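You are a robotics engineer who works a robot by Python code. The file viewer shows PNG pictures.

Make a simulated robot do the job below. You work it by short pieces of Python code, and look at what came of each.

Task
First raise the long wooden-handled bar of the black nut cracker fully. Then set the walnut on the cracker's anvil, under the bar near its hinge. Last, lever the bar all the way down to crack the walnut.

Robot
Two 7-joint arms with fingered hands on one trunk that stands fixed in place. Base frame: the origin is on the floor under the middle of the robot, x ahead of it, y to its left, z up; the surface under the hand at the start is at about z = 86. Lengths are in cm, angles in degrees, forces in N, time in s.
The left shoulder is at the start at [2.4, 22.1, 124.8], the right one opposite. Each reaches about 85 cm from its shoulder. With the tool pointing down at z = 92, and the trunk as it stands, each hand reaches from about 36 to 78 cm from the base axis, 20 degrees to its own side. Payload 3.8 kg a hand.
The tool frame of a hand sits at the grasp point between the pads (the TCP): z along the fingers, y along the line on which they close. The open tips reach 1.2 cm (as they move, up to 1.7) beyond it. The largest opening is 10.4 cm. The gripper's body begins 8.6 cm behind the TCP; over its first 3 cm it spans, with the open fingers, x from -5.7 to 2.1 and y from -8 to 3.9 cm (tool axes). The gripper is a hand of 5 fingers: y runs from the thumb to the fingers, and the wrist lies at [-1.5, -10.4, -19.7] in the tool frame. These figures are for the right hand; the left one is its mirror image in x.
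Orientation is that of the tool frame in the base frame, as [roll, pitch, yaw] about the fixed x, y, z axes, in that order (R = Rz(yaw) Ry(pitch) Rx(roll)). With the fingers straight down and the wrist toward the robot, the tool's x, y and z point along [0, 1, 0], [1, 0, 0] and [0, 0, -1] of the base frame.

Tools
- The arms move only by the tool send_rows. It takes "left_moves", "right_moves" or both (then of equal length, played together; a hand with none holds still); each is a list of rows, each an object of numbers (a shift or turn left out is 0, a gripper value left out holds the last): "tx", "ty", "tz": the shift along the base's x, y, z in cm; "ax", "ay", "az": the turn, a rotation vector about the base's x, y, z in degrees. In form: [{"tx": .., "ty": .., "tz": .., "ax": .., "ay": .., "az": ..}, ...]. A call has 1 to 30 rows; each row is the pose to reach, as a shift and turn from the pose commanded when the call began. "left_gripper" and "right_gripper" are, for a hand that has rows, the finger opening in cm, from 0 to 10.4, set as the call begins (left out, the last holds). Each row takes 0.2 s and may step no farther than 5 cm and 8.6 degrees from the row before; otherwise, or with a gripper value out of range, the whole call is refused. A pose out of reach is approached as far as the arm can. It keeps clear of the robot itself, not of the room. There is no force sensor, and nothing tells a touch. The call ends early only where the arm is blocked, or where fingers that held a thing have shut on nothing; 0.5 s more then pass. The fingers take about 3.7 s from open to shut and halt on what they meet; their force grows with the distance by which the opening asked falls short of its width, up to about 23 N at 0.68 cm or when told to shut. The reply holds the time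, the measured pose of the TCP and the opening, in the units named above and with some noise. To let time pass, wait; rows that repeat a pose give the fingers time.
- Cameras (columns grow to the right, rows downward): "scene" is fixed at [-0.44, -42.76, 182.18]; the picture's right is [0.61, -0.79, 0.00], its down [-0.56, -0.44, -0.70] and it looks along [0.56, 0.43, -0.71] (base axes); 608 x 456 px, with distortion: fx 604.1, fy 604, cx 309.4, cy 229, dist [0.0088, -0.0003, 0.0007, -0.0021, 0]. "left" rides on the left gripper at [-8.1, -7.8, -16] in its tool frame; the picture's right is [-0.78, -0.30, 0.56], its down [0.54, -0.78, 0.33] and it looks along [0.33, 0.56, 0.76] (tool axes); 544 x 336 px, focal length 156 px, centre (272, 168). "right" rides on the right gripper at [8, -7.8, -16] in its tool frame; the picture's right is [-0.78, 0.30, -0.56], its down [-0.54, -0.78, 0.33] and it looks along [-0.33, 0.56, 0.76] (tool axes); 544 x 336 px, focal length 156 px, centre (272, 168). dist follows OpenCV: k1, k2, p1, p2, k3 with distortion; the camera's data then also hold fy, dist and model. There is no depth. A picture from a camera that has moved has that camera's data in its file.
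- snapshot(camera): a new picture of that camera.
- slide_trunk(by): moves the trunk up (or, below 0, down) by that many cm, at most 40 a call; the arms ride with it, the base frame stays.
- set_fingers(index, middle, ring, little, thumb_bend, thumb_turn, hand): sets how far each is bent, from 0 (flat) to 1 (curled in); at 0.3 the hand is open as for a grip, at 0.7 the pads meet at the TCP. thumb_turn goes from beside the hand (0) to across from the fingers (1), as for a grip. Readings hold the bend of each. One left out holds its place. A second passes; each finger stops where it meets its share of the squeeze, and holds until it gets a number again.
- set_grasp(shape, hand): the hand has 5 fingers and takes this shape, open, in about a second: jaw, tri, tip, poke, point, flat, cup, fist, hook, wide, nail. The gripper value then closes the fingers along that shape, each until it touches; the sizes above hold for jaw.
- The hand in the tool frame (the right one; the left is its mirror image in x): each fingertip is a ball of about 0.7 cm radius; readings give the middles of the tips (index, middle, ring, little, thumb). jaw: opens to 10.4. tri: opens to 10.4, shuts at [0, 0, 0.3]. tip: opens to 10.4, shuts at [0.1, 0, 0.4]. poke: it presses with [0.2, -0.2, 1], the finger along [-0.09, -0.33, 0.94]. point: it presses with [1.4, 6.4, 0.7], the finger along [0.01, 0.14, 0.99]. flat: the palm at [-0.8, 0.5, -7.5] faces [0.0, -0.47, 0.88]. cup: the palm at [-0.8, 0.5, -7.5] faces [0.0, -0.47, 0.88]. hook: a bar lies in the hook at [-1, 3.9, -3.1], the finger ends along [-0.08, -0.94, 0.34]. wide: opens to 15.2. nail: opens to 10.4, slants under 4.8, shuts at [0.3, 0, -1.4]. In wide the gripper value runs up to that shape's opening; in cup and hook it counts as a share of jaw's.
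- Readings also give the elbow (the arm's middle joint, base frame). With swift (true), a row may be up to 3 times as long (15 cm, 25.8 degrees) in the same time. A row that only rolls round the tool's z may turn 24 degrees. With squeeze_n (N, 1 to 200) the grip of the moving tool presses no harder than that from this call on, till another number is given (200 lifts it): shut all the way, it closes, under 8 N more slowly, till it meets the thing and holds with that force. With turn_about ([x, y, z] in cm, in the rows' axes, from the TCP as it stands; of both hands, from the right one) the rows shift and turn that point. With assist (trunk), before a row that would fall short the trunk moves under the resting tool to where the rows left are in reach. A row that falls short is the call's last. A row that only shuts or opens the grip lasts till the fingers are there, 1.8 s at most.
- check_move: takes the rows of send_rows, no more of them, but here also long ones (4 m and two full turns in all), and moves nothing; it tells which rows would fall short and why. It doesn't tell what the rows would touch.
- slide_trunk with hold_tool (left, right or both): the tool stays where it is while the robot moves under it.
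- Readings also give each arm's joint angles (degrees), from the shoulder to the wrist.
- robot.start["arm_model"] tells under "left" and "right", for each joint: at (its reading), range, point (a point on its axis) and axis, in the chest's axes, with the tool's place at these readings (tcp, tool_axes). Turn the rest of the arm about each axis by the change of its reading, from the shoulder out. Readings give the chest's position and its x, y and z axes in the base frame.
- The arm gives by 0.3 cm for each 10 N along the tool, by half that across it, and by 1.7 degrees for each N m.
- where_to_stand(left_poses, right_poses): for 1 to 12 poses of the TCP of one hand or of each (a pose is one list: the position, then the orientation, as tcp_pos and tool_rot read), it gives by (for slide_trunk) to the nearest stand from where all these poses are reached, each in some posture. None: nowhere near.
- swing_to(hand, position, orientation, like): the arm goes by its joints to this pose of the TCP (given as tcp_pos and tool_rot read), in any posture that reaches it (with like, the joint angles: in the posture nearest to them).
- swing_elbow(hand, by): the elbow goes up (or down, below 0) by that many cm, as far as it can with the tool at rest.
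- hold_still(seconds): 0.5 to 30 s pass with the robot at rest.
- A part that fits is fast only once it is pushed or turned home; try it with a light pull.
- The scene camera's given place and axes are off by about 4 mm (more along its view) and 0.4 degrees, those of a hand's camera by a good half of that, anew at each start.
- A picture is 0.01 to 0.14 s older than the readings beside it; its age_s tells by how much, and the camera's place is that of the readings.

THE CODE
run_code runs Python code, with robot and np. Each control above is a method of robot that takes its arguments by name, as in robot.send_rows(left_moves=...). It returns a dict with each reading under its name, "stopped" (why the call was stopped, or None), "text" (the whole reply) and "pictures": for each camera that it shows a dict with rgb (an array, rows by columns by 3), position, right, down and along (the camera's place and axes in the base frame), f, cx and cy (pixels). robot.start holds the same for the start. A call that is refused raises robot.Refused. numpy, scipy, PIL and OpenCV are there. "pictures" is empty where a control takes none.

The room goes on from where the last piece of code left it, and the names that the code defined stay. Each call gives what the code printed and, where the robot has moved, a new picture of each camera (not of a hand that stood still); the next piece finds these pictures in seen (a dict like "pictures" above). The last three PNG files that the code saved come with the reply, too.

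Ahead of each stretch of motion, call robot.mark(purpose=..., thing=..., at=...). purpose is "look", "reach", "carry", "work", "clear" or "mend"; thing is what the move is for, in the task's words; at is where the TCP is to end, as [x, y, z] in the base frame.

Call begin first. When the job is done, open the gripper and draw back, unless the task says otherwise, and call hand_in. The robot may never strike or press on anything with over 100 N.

Request:
begin()

```text
The code runs in /workdir/runs/start0.
clock: 0.0
left_tcp_pos: [48.63, 10.19, 140.9]
left_tool_rot: [-179.9, 0.2, 90.0]
left_gripper_width: 10.34
left_shape: jaw
left_bend: [0.3, 0.3, 0.3, 0.3, 0.3, 0.97]
left_fingertips: [[-0.5, 5.76, 0.28], [1.13, 5.86, 0.37], [2.86, 6.03, -0.04], [4.32, 5.64, -1.89], [-0.01, -5.85, 0.17]]
left_joint angles: [115.4, 23.9, -55.6, 78.7, 70.0, -114.2, 46.4]
left_elbow: [27.57, 31.63, 136.81]
right_tcp_pos: [45.21, -41.75, 133.47]
right_tool_rot: [-180.0, 0.0, 90.0]
right_gripper_width: 10.37
right_shape: jaw
right_bend: [0.3, 0.3, 0.3, 0.3, 0.3, 0.97]
right_fingertips: [[0.58, 5.8, 0.25], [-1.1, 5.92, 0.31], [-2.71, 5.87, 0.02], [-4.33, 5.72, -1.89], [0.01, -5.84, 0.2]]
right_joint angles: [83.2, 59.6, -20.6, 90.5, 66.3, -115.2, 11.8]
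right_elbow: [18.37, -46.89, 124.82]
trunk travel left (down, up): [-32.1, 13.6]
chest position: [-1.48, -0.05, 125.01]
chest axes: [[0.9987, 0.0, -0.0503], [0.0, 1.0, 0.0001], [0.0503, -0.0001, 0.9987]]
at 0 s; pictures: scene, right, left
```

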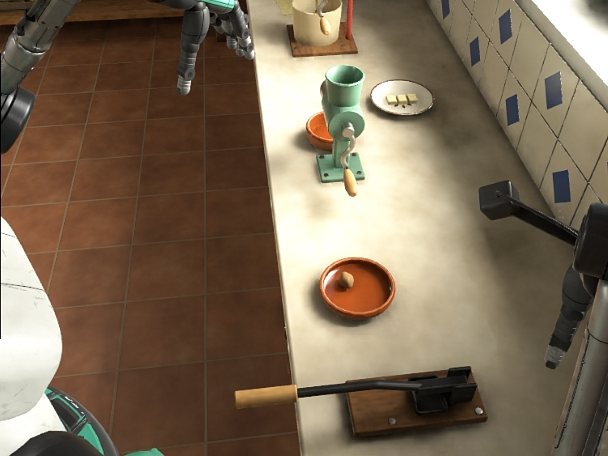

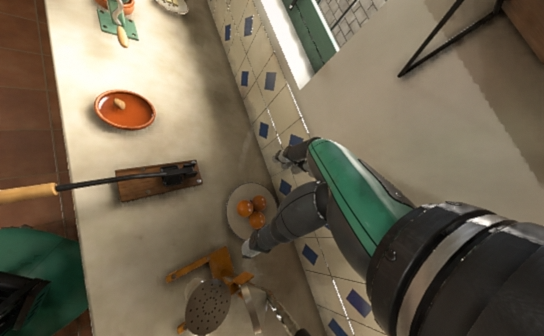

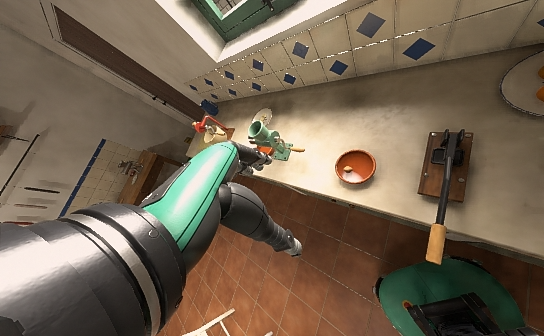

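```python
import cv2, json
from PIL import Image
st=robot.start
print(st.keys())
print(st['arm_model'])
P=st['pictures']
for k,v in P.items():
    print(k,{a:b for a,b in v.items() if a!='rgb'})
def crop(p,box,s,name):
    im=Image.fromarray(p['rgb'] if isinstance(p,dict) else p).crop(box)
    im=im.resize((im.width*s,im.height*s),Image.BICUBIC); im.save(name)
crop(P['scene'],(330,340,510,456),6,'a.png')
crop(P['right'],(0,130,220,230),5,'b.png')
crop(P['left'],(390,110,500,280),6,'c.png')
```

```text
dict_keys(['stopped', 'text', 'clock', 'left_tcp_pos', 'left_tool_rot', 'left_gripper_width', 'left_shape', 'left_bend', 'left_fingertips', 'left_joint angles', 'left_elbow', 'right_tcp_pos', 'right_tool_rot', 'right_gripper_width', 'right_shape', 'right_bend', 'right_fingertips', 'right_joint angles', 'right_elbow', 'trunk travel left (down, up)', 'chest position', 'chest axes', 'pictures', 'arm_model'])
{'left': {'at': [115.43, 23.95, -55.62, 78.66, 69.95, -114.17, 46.37], 'range': [[-66.0, 170.0], [-23.0, 147.0], [-147.0, 147.0], [2.0, 144.0], [-164.0, 164.0], [-115.0, 115.0], [-172.0, 172.0]], 'point': [[3.97, 15.22, 0.02], [3.97, 22.12, 0.02], [11.2, 25.68, 3.46], [28.25, 31.74, 13.42], [32.92, 26.44, 21.72], [37.85, 11.72, 37.74], [41.37, 11.71, 33.52]], 'axis': [[0.0, -1.0, 0.0001], [-0.4297, 0.0001, 0.903], [-0.8253, -0.4059, -0.3927], [0.5616, -0.5161, -0.6467], [-0.2209, 0.6597, -0.7183], [-0.5566, -0.6901, -0.4626], [-0.6402, 0.0014, 0.7682]], 'slides': [False, False, False, False, False, False, False], 'tcp': [49.25, 10.19, 18.55], 'tool_axes': [[0.0008, 1.0, -0.0012], [0.9988, -0.0008, 0.049], [0.049, -0.0012, -0.9988]]}, 'right': {'at': [83.19, 59.59, -20.6, 90.46, 66.26, -115.17, 11.77], 'range': [[-66.0, 170.0], [-23.0, 147.0], [-147.0, 147.0], [2.0, 144.0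], [-164.0, 164.0], [-115.0, 115.0], [-172.0, 172.0]], 'point': [[3.97, -15.2, 0.03], [3.97, -22.1, 0.03], [8.37, -29.66, -0.5], [19.87, -46.76, 0.92], [25.65, -47.36, 10.15], [34.75, -43.23, 30.08], [38.27, -43.23, 25.86]], 'axis': [[0.0, -1.0, 0.0001], [-0.1184, -0.0001, -0.993], [0.5027, -0.8624, -0.0599], [-0.7599, -0.4738, 0.4451], [0.4081, 0.1851, 0.8939], [0.1572, -0.9789, 0.131], [0.6404, 0.0001, -0.7681]], 'slides': [False, False, False, False, False, False, False], 'tcp': [46.15, -41.73, 10.9], 'tool_axes': [[-0.0005, 1.0, -0.0003], [0.9988, 0.0005, 0.0492], [0.0492, -0.0003, -0.9988]]}}
scene {'position': array([ -0.44, -42.76, 182.18]), 'right': array([ 0.613 , -0.7901,  0.    ]), 'down': array([-0.5609, -0.4352, -0.7042]), 'along': array([ 0.5564,  0.4317, -0.71  ]), 'f': 604.1, 'cx': 309.4, 'cy': 229.0, 'fy': 604.0, 'dist': array([ 0.0088, -0.0003,  0.0007, -0.0021,  0.    ]), 'model': 'radial', 'age_s': 0.109}
right {'position': array([ 37.44, -33.66, 149.38]), 'right': array([ 0.2959, -0.7761,  0.557 ]), 'down': array([-0.7776, -0.5344, -0.3314]), 'along': array([ 0.5548, -0.335 , -0.7615]), 'f': 156.5, 'cx': 272.0, 'cy': 168.0, 'age_s': 0.124}
left {'position': array([ 40.84,   2.14, 157.01]), 'right': array([-0.2975, -0.7768, -0.5551]), 'down': array([-0.7764,  0.5352, -0.3327]), 'along': array([ 0.5556,  0.332 , -0.7623]), 'f': 156.5, 'cx': 272.0, 'cy': 168.0, 'age_s': 0.128}
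at 0 s; pictures: a.png, b.png, c.png
```

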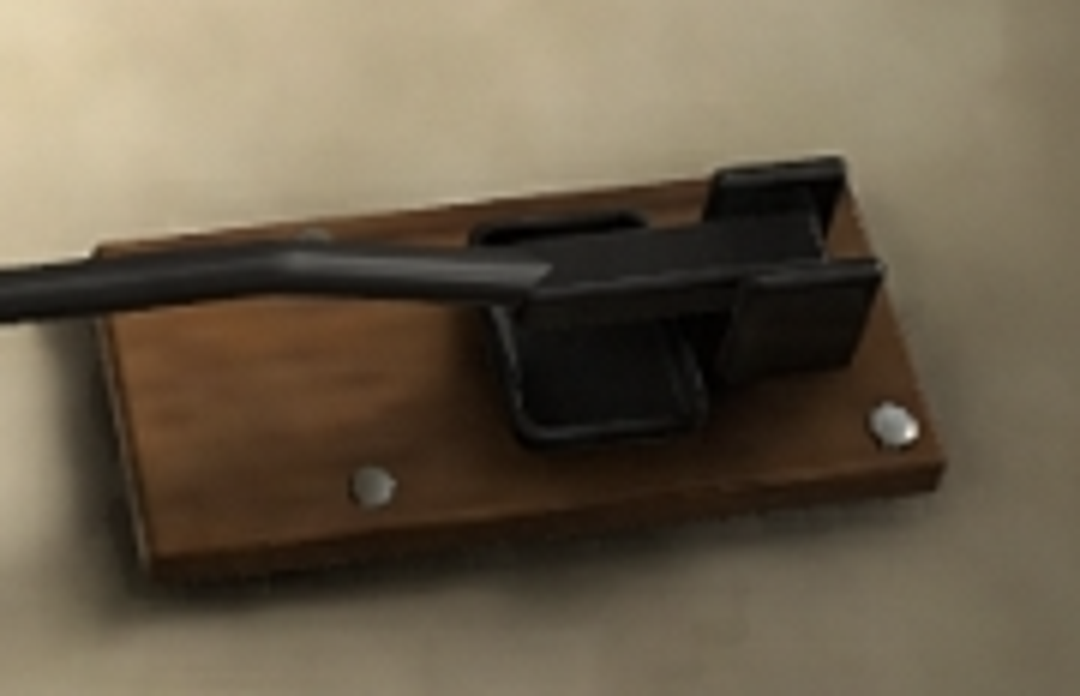

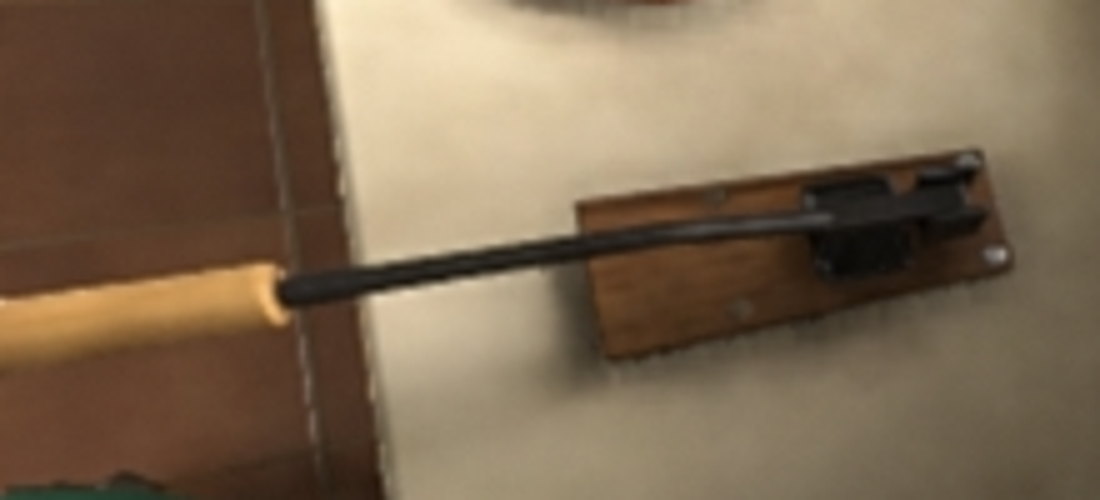

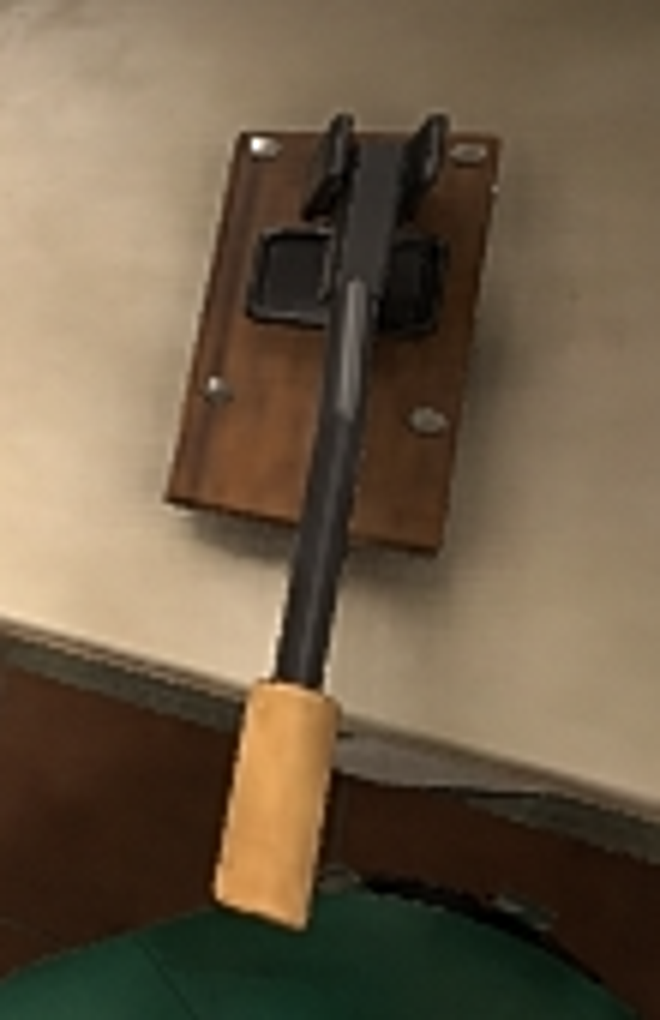

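```python
np.set_printoptions(precision=2,suppress=True)
def ray(p,u,v):
    if 'dist' in p:
        K=np.array([[p['f'],0,p['cx']],[0,p['fy'],p['cy']],[0,0,1]])
        x,y=cv2.undistortPoints(np.array([[[u,v]]],float),K,np.array(p['dist'])).ravel()
    else: x,y=(u-p['cx'])/p['f'],(v-p['cy'])/p['f']
    d=p['along']+x*p['right']+y*p['down']
    return np.array(p['position']),d/np.linalg.norm(d)
def proj(p,X):
    X=np.atleast_2d(X).astype(float)-p['position']
    c=np.stack([X@p['right'],X@p['down'],X@p['along']],1)
    K=np.array([[p['f'],0,p['cx']],[0,p.get('fy',p['f']),p['cy']],[0,0,1]])
    return cv2.projectPoints(c,np.zeros(3),np.zeros(3),K,np.array(p.get('dist',np.zeros(5))))[0].reshape(-1,2)
def onz(p,u,v,z):
    o,d=ray(p,u,v); return o+d*(z-o[2])/d[2]
def tri(obs):
    A=np.zeros((3,3));b=np.zeros(3);rs=[]
    for p,(u,v) in obs:
        o,d=ray(p,u,v);M=np.eye(3)-np.outer(d,d);A+=M;b+=M@o;rs.append((o,M))
    X=np.linalg.solve(A,b)
    return X,np.array([np.linalg.norm(M@(X-o)) for o,M in rs])
S=lambda x,y:(P['scene'],(330+x/6-.5,340+y/6-.5))
Rr=lambda x,y:(P['right'],(x/5-.5,130+y/5-.5))
L=lambda x,y:(P['left'],(390+x/6-.5,110+y/6-.5))
pts={'screw far right':[S(893,425),Rr(995,255),L(467,151)],
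'screw near right':[S(372,486),Rr(741,309),L(427,419)],
'screw near left':[S(312,240),Rr(717,196),L(216,389)],
'screw far left':[Rr(967,159),L(262,147)],
'board near right':[S(148,560),Rr(607,360),L(439,549)],
'board near left':[S(98,246),Rr(577,204),L(165,496)],
'board far right':[S(946,460),Rr(1015,266),L(502,137)],
'board far left':[Rr(981,149),L(241,132)],
'handle start':[(P['scene'],(296.5,393)),Rr(278,293),L(297,697)],
'handle end':[(P['scene'],(235.5,399)),L(261,905)],
'bend':[S(290,268),Rr(660,235),L(340,420)],
'barstart':[S(535,280),Rr(830,220),L(357,285)],
'cheek R far top':[S(880,265),Rr(985,212),L(440,117)],
'cheek L far top':[S(840,162),Rr(975,171),L(344,117)],
'cheek R near top':[S(745,276),L(427,172)],
'cheek L near top':[S(717,175),L(331,168)],
'anvil near right':[S(525,440),Rr(825,277),L(435,333)],
'anvil near left':[S(474,234),Rr(806,188),L(250,315)],
'anvil far right':[S(702,422),Rr(912,263),L(447,240)],
'anvil far left':[S(640,215),Rr(888,179),L(264,232)],
'walnut':[(P['scene'],(346,279.5)),(P['right'],(119.5,103)),(P['left'],(348,168.5))]}
T={}
for k,o in pts.items():
    T[k],e=tri(o);print(k,T[k],e)
crop(P['scene'],(310,245,410,330),8,'a.png')
crop(P['scene'],(225,370,325,420),10,'b.png')
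crop(P['right'],(85,80,165,140),10,'c.png')
```

```text
screw far right [ 57.75 -34.69  88.07] [0.87 0.43 0.68]
screw near right [ 47.08 -24.09  88.07] [0.83 0.45 0.67]
screw near left [ 52.51 -18.65  88.13] [0.84 0.35 0.64]
screw far left [ 63.03 -29.02  89.63] [0.12 0.12]
board near right [ 41.74 -20.37  87.47] [0.88 0.42 0.73]
board near left [ 48.8  -13.45  87.23] [0.69 0.29 0.62]
board far right [ 57.77 -36.31  87.79] [0.8  0.46 0.56]
board far left [ 64.63 -29.32  88.9 ] [0.13 0.13]
handle start [ 38.63 -10.31  93.73] [0.6  0.52 0.42]
handle end [31.68 -3.66 93.64] [0.7 0.7]
bend [ 48.01 -19.69  93.8 ] [0.57 0.49 0.49]
barstart [ 53.38 -25.16  91.77] [0.93 0.4  0.71]
cheek R far top [ 58.5  -32.55  93.27] [0.66 0.33 0.61]
cheek L far top [ 60.79 -30.29  93.19] [0.65 0.17 0.59]
cheek R near top [ 56.08 -30.14  93.31] [0.92 0.92]
cheek L near top [ 58.48 -27.95  93.19] [0.89 0.89]
anvil near right [ 50.52 -26.84  88.99] [0.92 0.69 0.58]
anvil near left [ 55.28 -22.31  88.65] [0.79 0.51 0.48]
anvil far right [ 54.11 -30.49  88.84] [0.91 0.51 0.66]
anvil far left [ 58.74 -25.82  88.67] [0.73 0.33 0.57]
walnut [67.61 -0.33 88.25] [1.07 0.66 0.58]
at 0 s; pictures: a.png, b.png, c.png
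```

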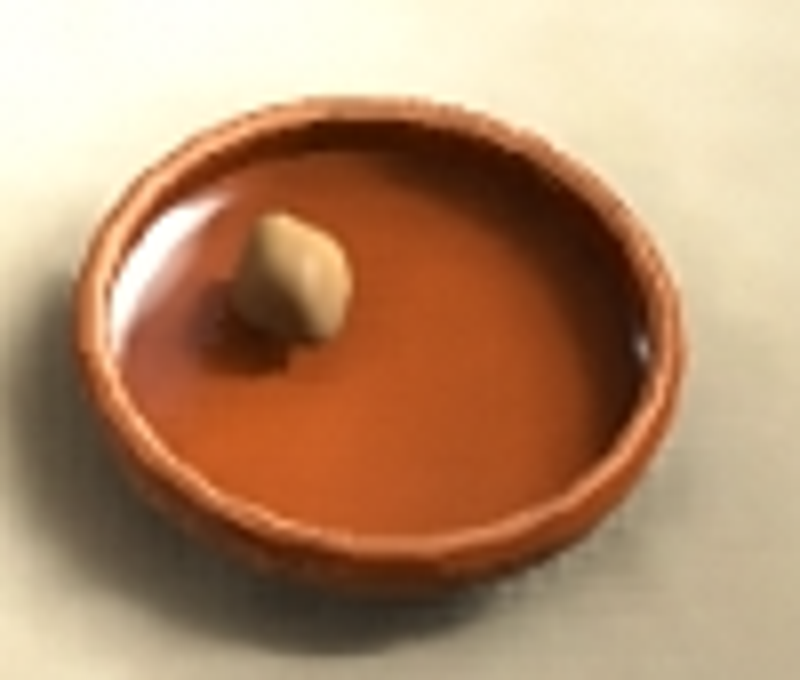

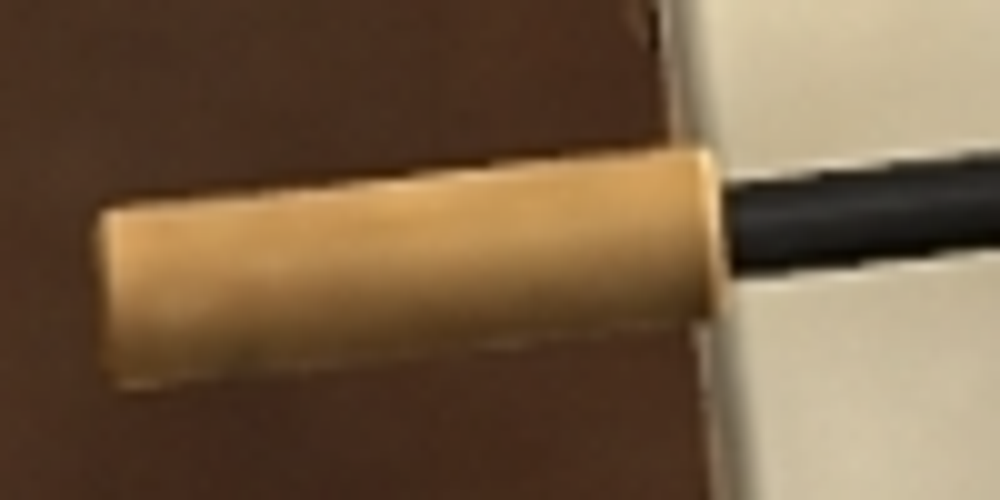

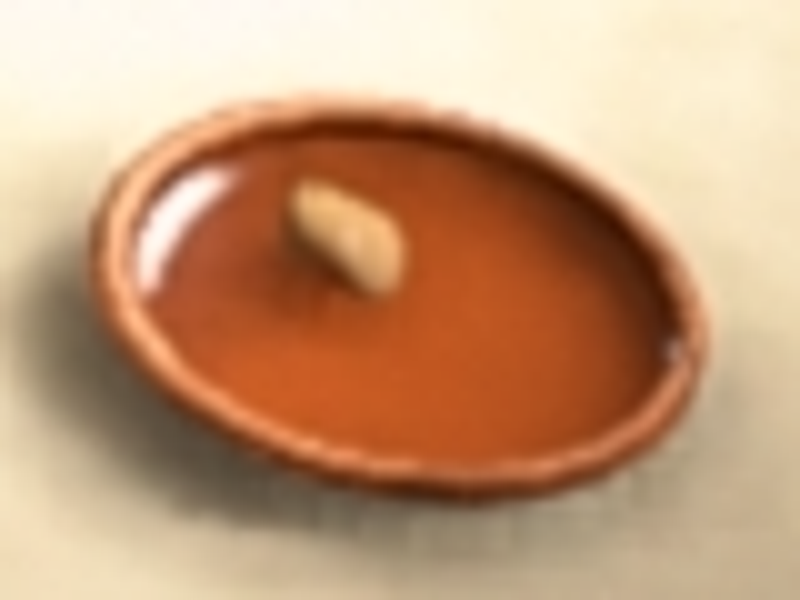

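```python
from scipy.spatial.transform import Rotation as Ro
def Rm(rpy): return Ro.from_euler('xyz',rpy,degrees=True).as_matrix()
def tips(r,h): return np.array(r[h+'_tcp_pos'])+np.array(r[h+'_fingertips'])@Rm(r[h+'_tool_rot']).T
def avg(cam,n=6):
    rs=[robot.snapshot(camera=cam) for i in range(n)]
    ps=[r['pictures'][cam] for r in rs]
    p=dict(ps[-1]); p['rgb']=np.mean([q['rgb'] for q in ps],0).round().astype(np.uint8)
    for k in ['position','right','down','along']: p[k]=np.mean([q[k] for q in ps],0)
    return p
def view(p,box,s,name,pts=None,gamma=1.0,lines=None):
    a=(255*(p['rgb']/255.)**gamma).astype(np.uint8)
    im=Image.fromarray(a).crop(box); im=np.array(im.resize((im.width*s,im.height*s),Image.BICUBIC))
    f=lambda X:((proj(p,X)+.5-box[:2])*s).round().astype(int)
    if pts is not None:
        for q in f(pts): cv2.circle(im,tuple(int(t) for t in q),3,(255,0,0),-1)
    if lines is not None:
        for l in lines: cv2.polylines(im,[f(l).astype(np.int32)],False,(0,255,255),1)
    if name: Image.fromarray(im).save(name)
    return im
r=robot.snapshot(camera='scene');print(r['text'])
P0={c:avg(c) for c in ['scene','left','right']}
tp=np.vstack([tips(st,'left'),tips(st,'right')])
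a=view(P0['scene'],(165,0,265,100),8,None,tp,.7);b=view(P0['scene'],(508,290,608,390),8,None,tp,.7)
Image.fromarray(np.hstack([a,b])).save('a.png')
a=view(P0['right'],(225,120,365,270),6,None,tp[5:],.7);b=view(P0['left'],(180,120,320,270),6,None,tp[:5],.7)
Image.fromarray(np.hstack([a,b])).save('b.png')
view(P0['scene'],(395,355,495,430),12,'c.png',None,.5)
for uv in [(430,10),(545,205),(250,30),(300,440)]: print(onz(P0['scene'],*uv,86))
```

```text
taken
[186.24  48.53  86.  ]
[114.95 -22.94  86.  ]
[136.54  88.47  86.  ]
[ 34.94 -13.37  86.  ]
at 0 s; pictures: a.png, b.png, c.png
```

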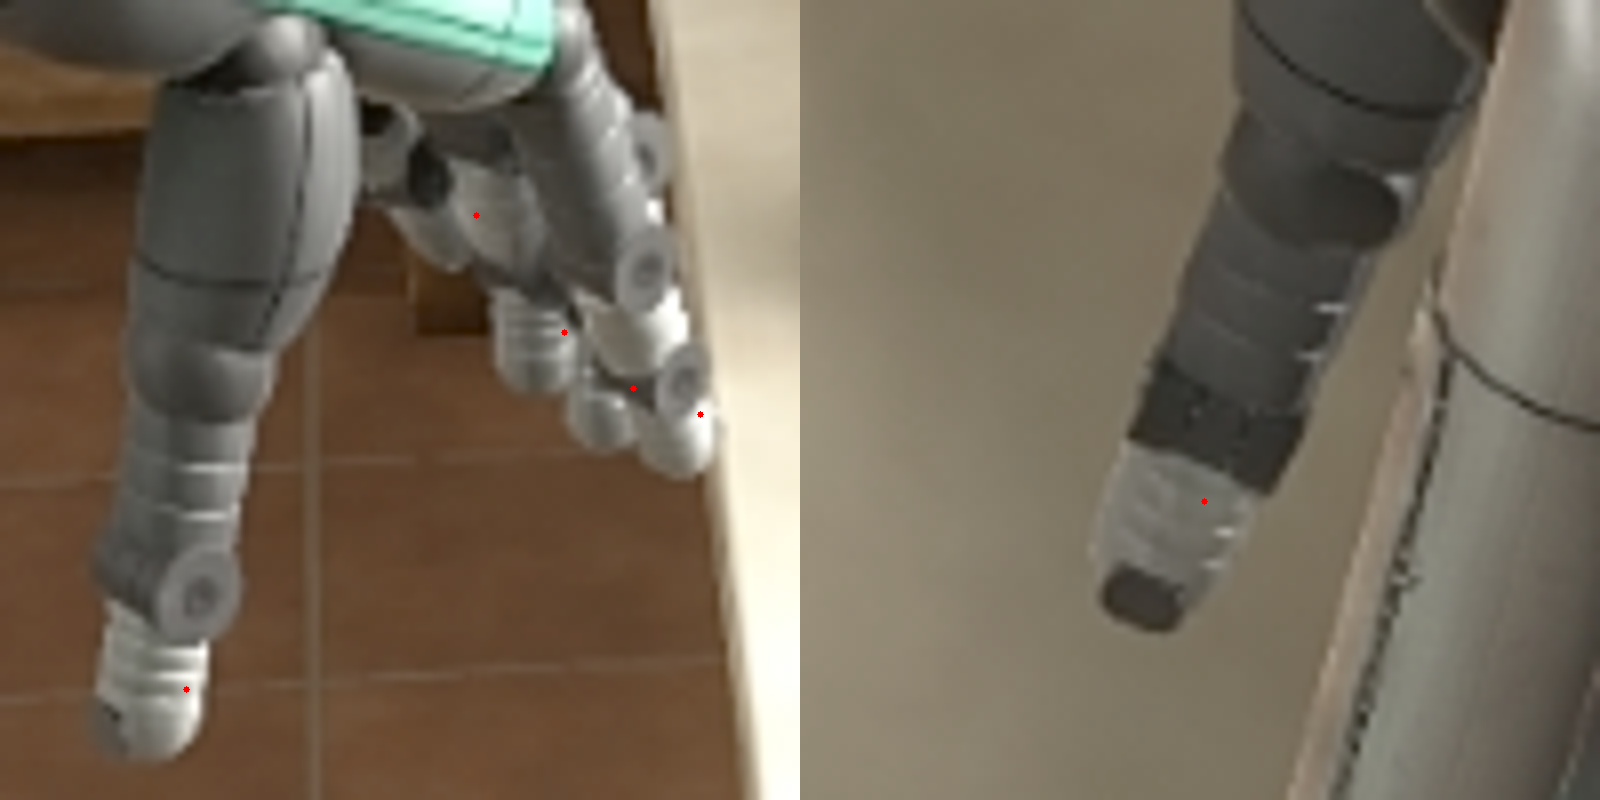

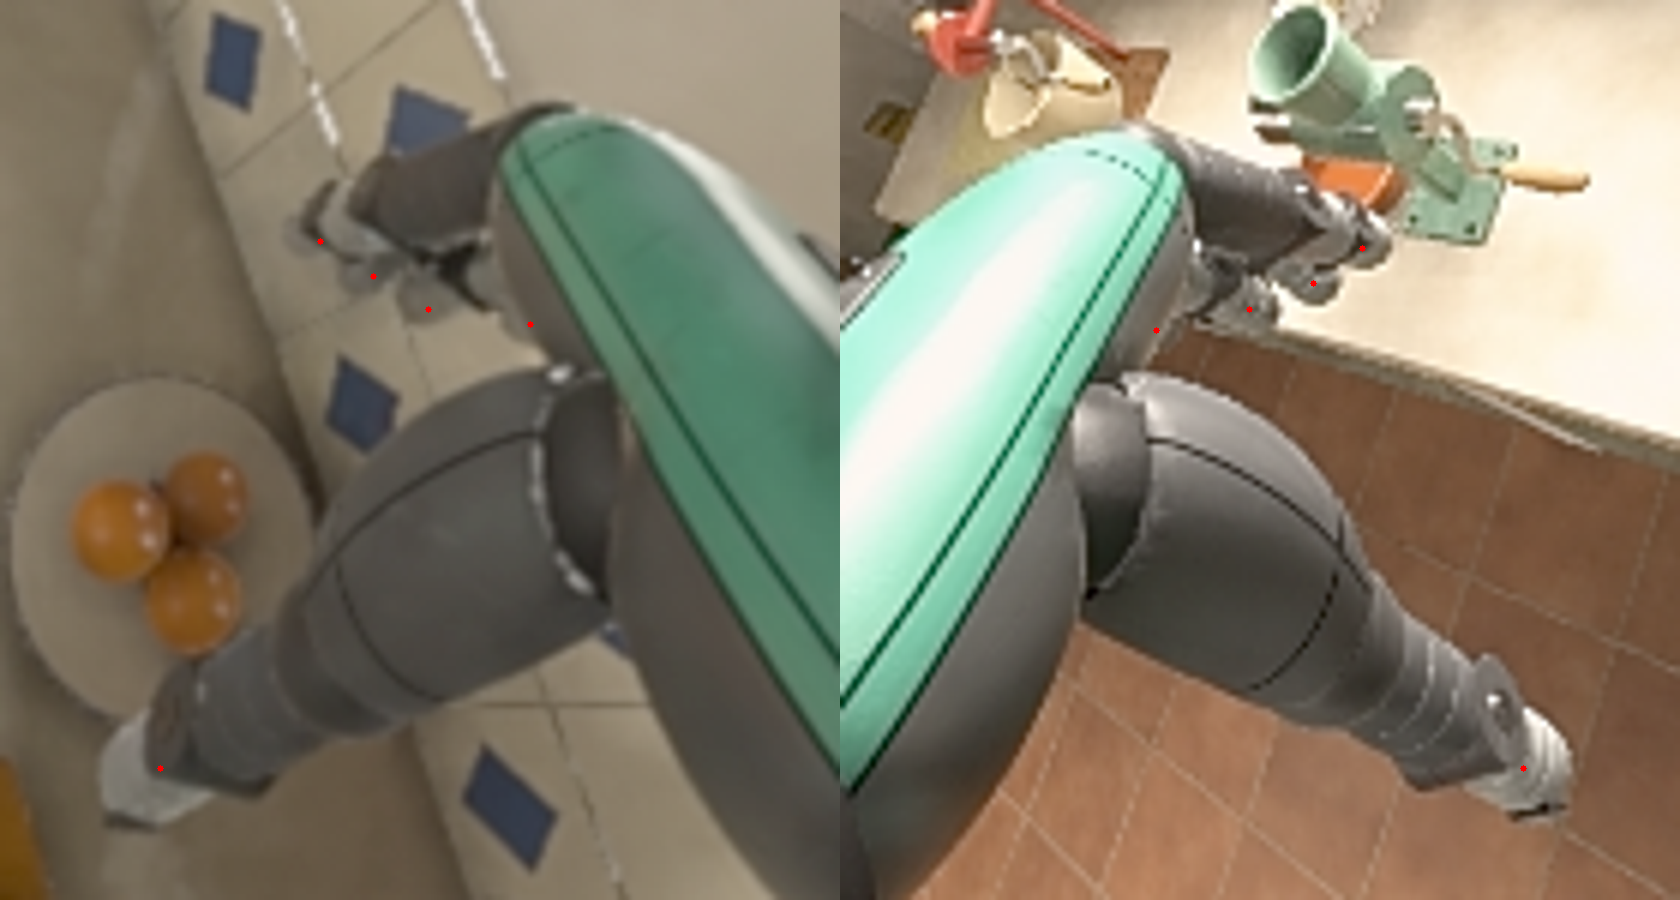

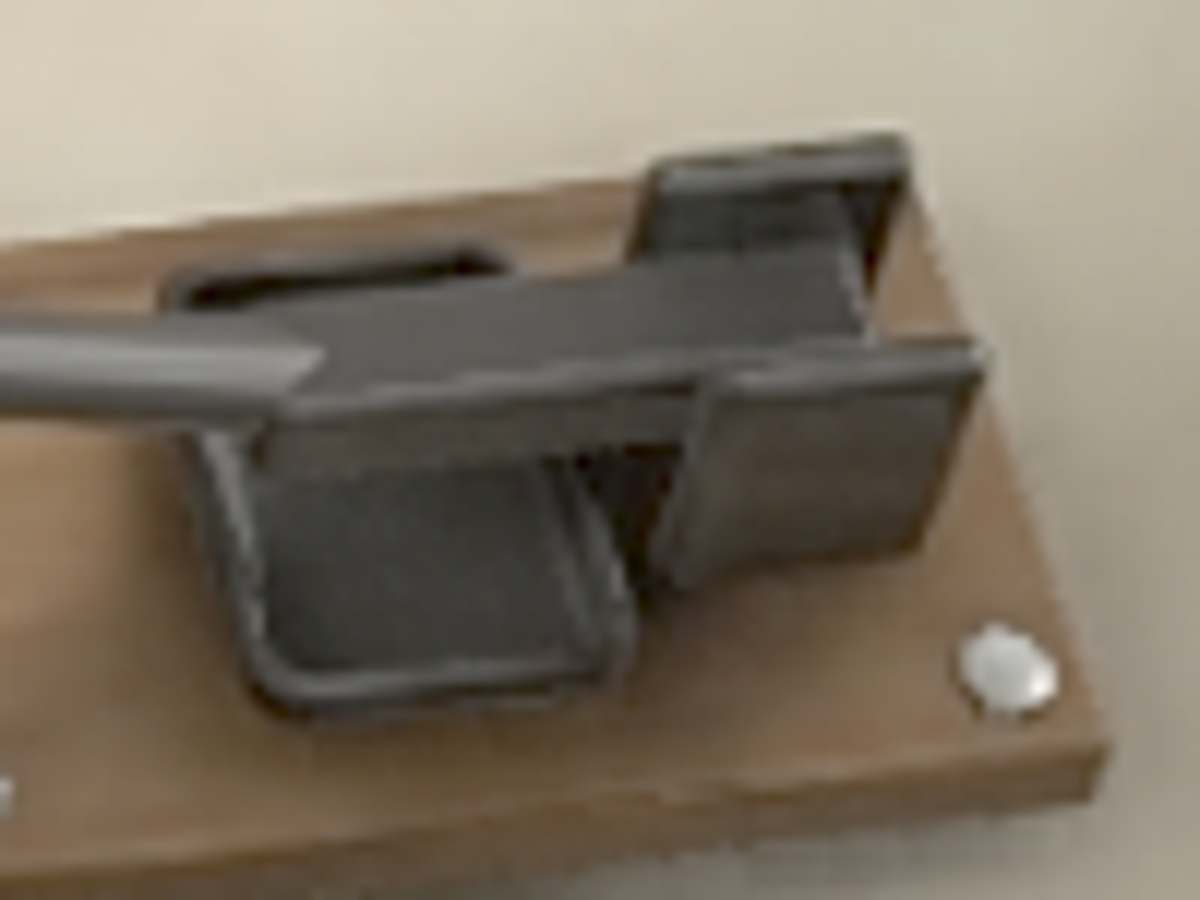

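```python
from scipy.optimize import least_squares
for c in P: P[c]['cam']=c;P0[c]['cam']=c
CAL={c:np.zeros(6) for c in P}
def cor(p,cal=None):
    x=(cal or CAL)[p['cam']];q=dict(p)
    M=np.stack([p['right'],p['down'],p['along']],1)
    q['position']=p['position']+M@x[:3]
    M=M@Ro.from_rotvec(np.radians(x[3:])).as_matrix()
    q['right'],q['down'],q['along']=M.T
    return q
known=[]
for X,(x,y) in zip(tp[:5],[(675,442),(603,415),(533,358),(443,238),(150,715)]): known.append((P0['scene'],X,(165+x/8-.5,y/8-.5),1.5))
known.append((P0['scene'],tp[9],(508+365/8-.5,290+550/8-.5),1.5))
for X,(x,y) in zip(tp[[5,6,7,9]],[(312,236),(365,272),(422,300),(143,775)]): known.append((P0['right'],X,(225+x/6-.5,120+y/6-.5),1.5))
for X,(x,y) in zip(tp[[0,1,2,4]],[(528,242),(478,280),(417,308),(692,772)]): known.append((P0['left'],X,(180+x/6-.5,120+y/6-.5),1.5))
def bundle(pts,known,flat=()):
    names=list(pts);cs=['scene','left','right']
    X0=np.array([tri([(cor(p),uv) for p,uv in pts[k]])[0] for k in names])
    def f(x):
        cal={c:x[6*i:6*i+6] for i,c in enumerate(cs)};X=x[18:].reshape(-1,3);r=[]
        r+=list(cal['scene']/[.3,.3,.6,.3,.3,.3])+list(cal['left']/.18)+list(cal['right']/.18)
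        for k,Xi in zip(names,X):
            for p,uv in pts[k]: r+=list((proj(cor(p,cal),Xi)[0]-uv)/.6)
        for p,Xi,uv,s in known: r+=list((proj(cor(p,cal),Xi)[0]-uv)/s)
        for g in flat:
            z=np.array([X[names.index(k),2] for k in g]);r+=list((z-z.mean())/.05)
        return np.array(r)
    s=least_squares(f,np.r_[np.concatenate([CAL[c] for c in cs]),X0.ravel()],loss='soft_l1')
    for i,c in enumerate(cs): CAL[c]=s.x[6*i:6*i+6]
    print(CAL,np.sqrt(np.mean(s.fun**2)))
    return dict(zip(names,s.x[18:].reshape(-1,3)))
flat=[[k for k in pts if k.startswith(w)] for w in ['screw','board','cheek','anvil']]
T=bundle(pts,known,flat)
Hc=np.mean([T[k] for k in flat[2]],0)
u=T['handle end']-Hc;u[2]=0;u/=np.linalg.norm(u);Z=np.array([0,0,1.]);a=np.cross(u,Z)
print(Hc,u,a,np.degrees(np.arctan2(u[1],u[0])))
for k in T: print(k,T[k],np.array([(T[k]-Hc)@u,(T[k]-Hc)@a]))
```

```text
{'scene': array([ 0.06, -0.11,  0.28,  0.32,  0.39, -0.24]), 'right': array([ 0.18,  0.06,  0.11, -0.03,  0.05, -0.12]), 'left': array([-0.09,  0.04,  0.07, -0.09, -0.1 ,  0.14])} 0.6546257856866261
[ 58.86 -30.22  93.35] [-0.71  0.71  0.  ] [ 0.71  0.71 -0.  ] 135.12919434818448
screw far right [ 58.05 -34.78  88.24] [-2.64 -3.8 ]
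screw near right [ 47.39 -24.17  88.25] [12.4 -3.8]
screw near left [ 52.86 -18.71  88.25] [12.38  3.93]
screw far left [ 63.49 -29.27  88.25] [-2.61  3.95]
board near right [ 42.05 -20.43  87.74] [18.82 -4.92]
board near left [ 49.09 -13.59  87.73] [18.66  4.9 ]
board far right [ 58.2  -36.44  87.75] [-3.92 -4.87]
board far left [ 65.05 -29.51  87.74] [-3.88  4.87]
handle start [ 38.98 -10.49  94.07] [28.01 -0.04]
handle end [32.15 -3.64 94.23] [37.69 -0.  ]
bend [ 48.34 -19.75  93.88] [14.85  0.  ]
barstart [ 53.68 -25.22  91.85] [ 7.2  -0.11]
cheek R far top [ 58.93 -32.69  93.35] [-1.79 -1.7 ]
cheek L far top [ 61.23 -30.35  93.35] [-1.77  1.58]
cheek R near top [ 56.44 -30.02  93.35] [ 1.86 -1.56]
cheek L near top [ 58.84 -27.84  93.35] [1.7  1.67]
anvil near right [ 50.83 -26.97  88.93] [ 7.99 -3.36]
anvil near left [ 55.58 -22.43  88.92] [7.82 3.22]
anvil far right [ 54.41 -30.59  88.93] [ 2.9 -3.4]
anvil far left [ 59.09 -25.91  88.92] [2.88 3.21]
walnut [68.07 -0.33 88.03] [14.56 27.69]
at 0 s; pictures: none, as the robot has not moved
```

```python
def cr(X): X=np.array(X)-[Hc[0],Hc[1],0]; return np.stack([X@u,X@a,X@Z],-1)
def W(uu,aa,zz): return np.array([Hc[0],Hc[1],0])+uu*u+aa*a+zz*Z
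def ona(p,uv,aa):
    o,d=ray(cor(p),*uv);return o+d*(aa-(o-Hc)@a)/(d@a)
for xy,aa in [((290,408),-1),((700,365),-1),((230,315),1),((830,240),1),((270,478),-1),((680,440),-1),((680,585),-1.95),((920,550),-1.95)]:
    print(xy,cr(ona(P0['scene'],(395+xy[0]/12-.5,355+xy[1]/12-.5),aa)))
H=W(0,0,91.7)
rv=lambda ax,d:Ro.from_rotvec(np.array(ax)*np.radians(d)).as_matrix()
Rd=np.stack([u,a,-Z],1);print(np.linalg.det(Rd), rv(u,60)@-Z, rv(a,90)@u)
cmd={'right':(np.array(st['right_tcp_pos']),Rm(st['right_tool_rot'])),'left':(np.array(st['left_tcp_pos']),Rm(st['left_tool_rot']))}
def rows(poses,h='right'):
    p0,R0=cmd[h];out=[]
    for p,R in poses:
        d=p-p0;w=np.degrees(Ro.from_matrix(R@R0.T).as_rotvec())
        out.append(dict(zip(['tx','ty','tz','ax','ay','az'],map(float,np.r_[d,w]))))
    return out
def arc(p,R,th,H_=None):
    H_=H if H_ is None else H_
    Q=rv(a,th);return H_+Q@(p-H_),Q@R
for phi in [40,50,60,70]:
    Rg=rv(u,phi)@Rd;pg=W(34,0,94.15)
    ps=[(pg-8*Rg[:,2]+2*Z,Rg),(pg,Rg)]+[arc(pg,Rg,t) for t in range(10,131,10)]
    print(phi,robot.check_move(right_moves=rows(ps))['text'])
```

```text
(290, 408) [ 7.63 -1.   92.67]
(700, 365) [ 1.75 -1.   92.57]
(230, 315) [ 7.85  1.   91.84]
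(830, 240) [-0.87  1.   92.03]
(270, 478) [ 7.66 -1.   90.81]
(680, 440) [ 1.67 -1.   90.54]
(680, 585) [ 1.54 -1.95 88.17]
(920, 550) [-1.97 -1.95 88.37]
1.0 [-0.61 -0.61 -0.5 ] [ 0. -0.  1.]
40 right hand would fall short: row 8, 9, 10, 11, 12, 13, 14, 15 (row 8: joint 5, 6 at its end (1 is at the shoulder); short by 4.6 cm and 8.0 degrees; no clear posture reaches the last pose from here; with assist the robot looks for a place from which the rows are in reach)
right fingertips at the last pose, as now bent (base frame): [[76.7, -42.1, 119.2], [75.9, -41.2, 118.0], [75.4, -40.4, 116.5], [76.4, -39.9, 114.3], [74.3, -52.2, 113.9]]
50 right hand would fall short: row 7, 8, 9, 10, 11, 12, 13, 14, 15 (row 7: joint 5, 6 at its end (1 is at the shoulder); short by 1.6 cm and 3.0 degrees; no clear posture reaches the last pose from here; with assist the robot looks for a place from which the rows are in reach)
right fingertips at the last pose, as now bent (base frame): [[75.8, -42.3, 119.7], [75.0, -41.4, 118.4], [74.5, -40.6, 117.0], [75.5, -39.7, 114.9], [75.2, -52.1, 113.4]]
60 right hand would fall short: row 7, 8, 9, 10, 11, 12, 13, 14, 15 (row 7: joint 5, 6 at its end (1 is at the shoulder); short by 4.5 cm and 8.0 degrees; no clear posture reaches the last pose from here; with assist the robot looks for a place from which the rows are in reach)
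right fingertips at the last pose, as now bent (base frame): [[74.9, -42.6, 120.0], [74.0, -41.8, 118.8], [73.6, -40.8, 117.4], [74.6, -39.7, 115.5], [76.1, -51.9, 113.0]]
70 right hand would fall short: row 6, 7, 8, 9, 10, 11, 12, 13, 14, 15 (row 6: joint 5, 6 at its end (1 is at the shoulder); short by 1.8 cm and 3.0 degrees; no clear posture reaches the last pose from here; with assist the robot looks for a place from which the rows are in reach)
right fingertips at the last pose, as now bent (base frame): [[74.0, -43.0, 120.2], [73.2, -42.2, 119.0], [72.7, -41.3, 117.6], [73.7, -39.8, 115.9], [77.0, -51.5, 112.7]]
at 0 s; pictures: scene
```

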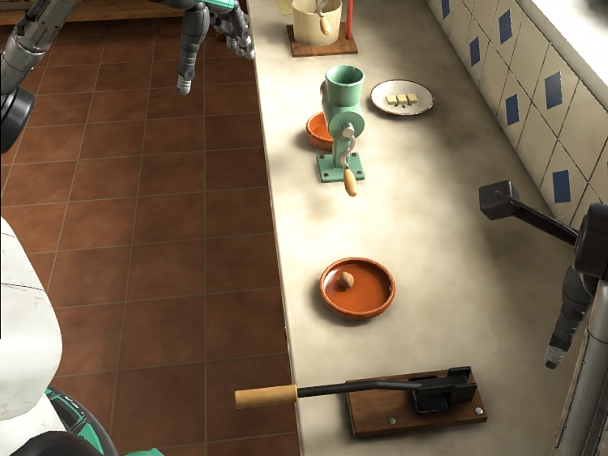

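```python
AM=st['arm_model']
CH=[np.array(st['chest position']),np.array(st['chest axes']).T]
def rod(k,t):
    K=np.array([[0,-k[2],k[1]],[k[2],0,-k[0]],[-k[1],k[0],0]]);return np.eye(3)+np.sin(t)*K+(1-np.cos(t))*K@K
AMn={h:{k:np.array(v,float) for k,v in AM[h].items()} for h in AM}
def fk(q,h='right',dz=0):
    m=AMn[h];R=CH[1].copy();t=CH[0]+dz*Z;ax=[];pt=[]
    for i in range(7):
        k=m['axis'][i]/np.linalg.norm(m['axis'][i]);c=m['point'][i]
        ax.append(R@k);pt.append(R@c+t)
        Q=rod(k,np.radians(q[i]-m['at'][i]));t=t+R@(c-Q@c);R=R@Q
    return R@m['tcp']+t,R@m['tool_axes'].T,np.array(ax),np.array(pt)
print(fk(st['right_joint angles'])[0],fk(st['right_joint angles'])[3])
def ik(p,R,q,h='right',dz=0,n=60,cen=.05):
    q=np.array(q,float);lo,hi=AMn[h]['range'].T
    for it in range(n):
        x,Rx,ax,pt=fk(q,h,dz)
        e=np.r_[(p-x)/30,Ro.from_matrix(R@Rx.T).as_rotvec()]
        J=np.vstack([np.cross(ax,x-pt).T/30,ax.T])
        Ji=J.T@np.linalg.inv(J@J.T+1e-3*np.eye(6))
        s=(2*q-lo-hi)/(hi-lo)
        dq=Ji@e+(np.eye(7)-Ji@J)@(-s**5*cen*4)*(it<n-8)
        dq*=min(1,.25/max(1e-9,np.abs(dq).max()))
        q=np.clip(q+np.degrees(dq),lo,hi)
    return q,np.linalg.norm(e[:3])*30+np.degrees(np.linalg.norm(e[3:]))/3,pt[3]
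def interp(A,B,n):
    w=Ro.from_matrix(B[1]@A[1].T).as_rotvec()
    return [(A[0]+(B[0]-A[0])*s,Ro.from_rotvec(w*s).as_matrix()@A[1]) for s in np.arange(1,n+1)/n]
def track(ps,q,h='right',dz=0,show=1,n=25):
    out=[]
    for i,(p,R) in enumerate(ps):
        q,e,el=ik(p,R,q,h,dz,n=n);out.append((q,e,el))
        if show and (i%show==0 or i==len(ps)-1): print(i,q.round(),round(e,1),el.round())
    return out
q0=np.array(st['right_joint angles'])
for phi in [30,60]:
    Rg=rv(u,phi)@Rd
    o=track(interp(cmd['right'],(pg,Rg),10),q0,show=0)
    track([arc(pg,Rg,t) for t in range(0,121,10)],o[-1][0])
    q=o[-1][0].copy();q[4]-=180;q[5]*=-1;q[6]+=180*(1 if q[6]<0 else -1)
    print('flip');track([arc(pg,Rg,t) for t in range(0,121,10)],q)
```

```text
[ 45.14 -41.76 133.58] [[  2.49 -15.25 124.84]
 [  2.49 -22.15 124.84]
 [  6.85 -29.71 124.09]
 [ 18.41 -46.81 124.93]
 [ 24.64 -47.41 133.86]
 [ 34.72 -43.27 153.31]
 [ 38.02 -43.27 148.92]]
0 [ 81.  38. -92. 116.  74. -79.  33.] 0.0 [ 27. -38. 120.]
1 [ 84.  43. -86. 113.  90. -80.  25.] 0.0 [ 26. -40. 122.]
2 [ 87.  45. -81. 106. 104. -84.  16.] 0.0 [ 25. -41. 123.]
3 [ 88.  46. -76.  95. 117. -90.   9.] 0.0 [ 25. -41. 124.]
4 [ 89.  43. -73.  81. 126. -99.   3.] 0.0 [ 26. -40. 124.]
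5 [  90.   37.  -70.   61.  132. -110.   -3.] 0.0 [ 27. -38. 125.]
6 [  98.   18.  -71.   15.  130. -115.  -18.] 11.8 [ 31. -28. 129.]
7 [ 100.   16.  -66.    2.  130. -115.  -18.] 12.3 [ 30. -31. 128.]
8 [  95.   26.  -58.   16.  134. -112.   -6.] 17.2 [ 31. -30. 129.]
9 [  97.   22.  -53.    2.  134. -115.   -4.] 22.0 [ 29. -34. 126.]
10 [  88.   30.  -43.   16.  139. -111.    8.] 27.7 [ 30. -32. 128.]
11 [  91.   26.  -38.    2.  139. -115.   12.] 32.2 [ 29. -35. 123.]
12 [  79.   30.  -27.   16.  145. -110.   25.] 36.3 [ 29. -34. 125.]
flip
0 [  88.   38.  -99.  116. -103.   75. -146.] 0.0 [ 27. -38. 122.]
1 [  90.   43.  -92.  113.  -88.   77. -155.] 0.0 [ 26. -40. 123.]
2 [  86.   45.  -80.  106.  -76.   84. -164.] 0.0 [ 25. -41. 123.]
3 [  83.   44.  -69.   95.  -67.   93. -170.] 0.0 [ 25. -41. 122.]
4 [  79.   40.  -58.   81.  -63.  105. -172.] 0.7 [ 26. -39. 121.]
5 [  80.   32.  -50.   61.  -62.  115. -172.] 3.0 [ 28. -36. 121.]
6 [  95.   18.  -57.   14.  -60.  115. -172.] 14.0 [ 31. -31. 126.]
7 [  98.   17.  -53.    2.  -58.  115. -172.] 15.6 [ 30. -31. 127.]
8 [  91.   26.  -45.   16.  -52.  113. -167.] 18.4 [ 30. -30. 129.]
9 [  95.   23.  -42.    2.  -52.  115. -172.] 21.8 [ 29. -34. 125.]
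10 [  86.   29.  -33.   16.  -46.  112. -164.] 27.0 [ 30. -33. 127.]
11 [  90.   26.  -29.    2.  -45.  115. -163.] 31.4 [ 29. -36. 123.]
12 [  78.   30.  -19.   16.  -37.  110. -151.] 35.4 [ 29. -34. 124.]
0 [  90.   16. -106.   87.   98.  -94.   25.] 0.0 [ 31. -28. 123.]
1 [  94.   21. -102.   86.  108.  -97.   17.] 0.0 [ 31. -30. 125.]
2 [  97.   23.  -99.   81.  118. -103.    9.] 0.0 [ 30. -31. 126.]
3 [  99.   24.  -97.   71.  127. -110.    0.] 0.0 [ 30. -31. 128.]
4 [ 104.   21. -103.   56.  138. -115.  -11.] 2.5 [ 30. -30. 129.]
5 [ 100.    1. -100.    7.  133. -115.  -32.] 18.5 [ 32. -21. 128.]
6 [ 102.   14.  -93.   21.  138. -113.  -26.] 22.1 [ 32. -22. 129.]
7 [ 101.   10.  -89.    7.  141. -115.  -28.] 24.4 [ 31. -28. 129.]
8 [  99.   22.  -83.   21.  146. -111.  -19.] 29.9 [ 31. -26. 129.]
9 [  98.   17.  -78.    7.  149. -115.  -18.] 34.8 [ 30. -32. 127.]
10 [  93.   27.  -71.   21.  154. -110.   -9.] 40.3 [ 31. -29. 127.]
11 [  91.   22.  -65.    7.  157. -115.   -4.] 45.1 [ 29. -34. 124.]
12 [  83.   29.  -57.   21.  163. -109.    7.] 49.2 [ 30. -31. 124.]
flip
0 [  91.   16. -107.   87.  -81.   94. -155.] 0.0 [ 31. -28. 123.]
1 [  93.   21. -100.   86.  -73.   98. -163.] 0.0 [ 31. -30. 124.]
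2 [  94.   24.  -94.   81.  -65.  105. -170.] 0.0 [ 30. -31. 125.]
3 [  90.   24.  -83.   71.  -62.  115. -172.] 1.9 [ 30. -31. 124.]
4 [  94.   20.  -83.   53.  -55.  115. -172.] 10.4 [ 31. -29. 126.]
5 [  98.    1.  -83.    3.  -55.  115. -172.] 23.9 [ 32. -24. 127.]
6 [  96.   14.  -76.   17.  -49.  114. -169.] 28.2 [ 32. -23. 128.]
7 [  98.   11.  -71.    3.  -46.  115. -172.] 27.8 [ 31. -29. 127.]
8 [  94.   21.  -64.   17.  -40.  112. -168.] 31.4 [ 31. -27. 128.]
9 [  96.   17.  -60.    3.  -38.  115. -172.] 34.5 [ 30. -32. 126.]
10 [  89.   25.  -52.   17.  -32.  111. -167.] 39.4 [ 31. -29. 127.]
11 [  91.   21.  -48.    3.  -29.  115. -167.] 43.5 [ 30. -33. 123.]
12 [  81.   26.  -40.   17.  -23.  110. -157.] 47.5 [ 30. -31. 124.]
at 0 s; pictures: none, as the robot has not moved
```

```python
for phi in [50,60,70]:
    Rg=rv(u,-phi)@Rd
    o=track(interp(cmd['right'],(pg,Rg),10),q0,show=0)
    track([arc(pg,Rg,t) for t in range(0,131,10)],o[-1][0],show=2)
    ps=[(pg-8*Rg[:,2]+2*Z,Rg),(pg,Rg)]+[arc(pg,Rg,t) for t in range(10,131,10)]
    print(phi,robot.check_move(right_moves=rows(ps))['text'])
```

```text
0 [ 30.  72. -82. 130. -91. -31. 135.] 0.0 [  8. -49. 115.]
2 [ 30.  86. -63. 141. -79. -20. 160.] 0.0 [  6. -51. 121.]
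4 [ -1. 109. -13. 135. -96. -23. 172.] 22.4 [  6. -50. 133.]
6 [ -9. 147. -15. 115. -93. -57. 172.] 42.9 [ 10. -39. 148.]
8 [-19. 147. -21.  88. -98. -64. 172.] 60.4 [ 14. -39. 146.]
10 [ -61.  141.    6.   45. -106.  -75.  -13.] 0.0 [ 24. -40. 132.]
12 [-66. 142.  10.  10. -94. -84.  16.] 24.8 [ 25. -41. 130.]
13 [-66. 139.   9.  24. -93. -85.  15.] 47.3 [ 25. -40. 130.]
50 right hand would fall short: row 1, 2, 3, 4, 5, 13, 14, 15 (row 1: joint 4 at its end (1 is at the shoulder); short by 24.1 cm and 34.0 degrees; no clear posture reaches the last pose from here; with assist the robot looks for a place from which the rows are in reach)
right fingertips at the last pose, as now bent (base frame): [[81.0, -46.7, 113.9], [80.3, -45.9, 112.6], [79.5, -45.4, 111.2], [78.2, -46.5, 109.3], [70.5, -47.0, 119.2]]
0 [  36.   69.  -93.  124. -106.  -45.  147.] 0.0 [ 10. -48. 113.]
2 [ 37.  83. -78. 139. -91. -35. 166.] 0.0 [  7. -51. 120.]
4 [ 48.  94. -66. 139. -85. -22. 172.] 11.7 [  4. -51. 125.]
6 [ -0. 124. -11. 122. -94. -35. 172.] 36.7 [  6. -47. 140.]
8 [-15. 147. -15.  95. -93. -56. 172.] 55.5 [ 13. -39. 147.]
10 [-36. 138.  -9.  79. -92. -57.  43.] 37.3 [ 18. -42. 141.]
12 [-66. 144.  13.   2. -94. -82.  34.] 44.8 [ 26. -39. 131.]
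13 [-66. 142.   9.  10. -95. -77.  25.] 29.0 [ 24. -41. 130.]
60 right hand would fall short: row 1, 2, 3, 4, 5, 6, 14, 15 (row 1: joint 4 at its end (1 is at the shoulder); short by 25.8 cm and 40.0 degrees; no clear posture reaches the last pose from here; with assist the robot looks for a place from which the rows are in reach)
right fingertips at the last pose, as now bent (base frame): [[80.7, -47.6, 113.5], [80.1, -46.8, 112.2], [79.2, -46.4, 110.8], [77.7, -47.3, 109.1], [70.8, -46.1, 119.6]]
0 [  67.   56. -132.  116.   79.   72.  -32.] 0.0 [ 18. -45. 115.]
2 [ 40.  78. -87. 135.  82.  49. -14.] 0.0 [  8. -50. 118.]
4 [ 43.  90. -69. 140. 101.  37.   8.] 0.0 [  5. -51. 123.]
6 [ 50.  94. -58. 130. 107.  20.  39.] 0.0 [  4. -51. 125.]
8 [ 78.  86. -76. 108.  31.   7. 138.] 0.0 [  7. -51. 124.]
10 [ 121.   69. -129.   78.   27.   25.  172.] 0.0 [ 14. -49. 129.]
12 [  95.   40. -137.   16.   41.   57.  172.] 13.3 [ 27. -38. 122.]
13 [  85.   34. -135.    2.   42.   64.  172.] 20.0 [ 26. -39. 122.]
70 right hand would fall short: row 1, 2, 3, 4, 5, 6, 14, 15 (row 1: joint 4 at its end (1 is at the shoulder); short by 27.4 cm and 46.0 degrees; no clear posture reaches the last pose from here; with assist the robot looks for a place from which the rows are in reach)
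right fingertips at the last pose, as now bent (base frame): [[80.4, -48.5, 113.2], [79.7, -47.7, 111.9], [78.8, -47.3, 110.5], [77.0, -48.1, 109.1], [71.3, -45.2, 119.8]]
at 0 s; pictures: scene
```

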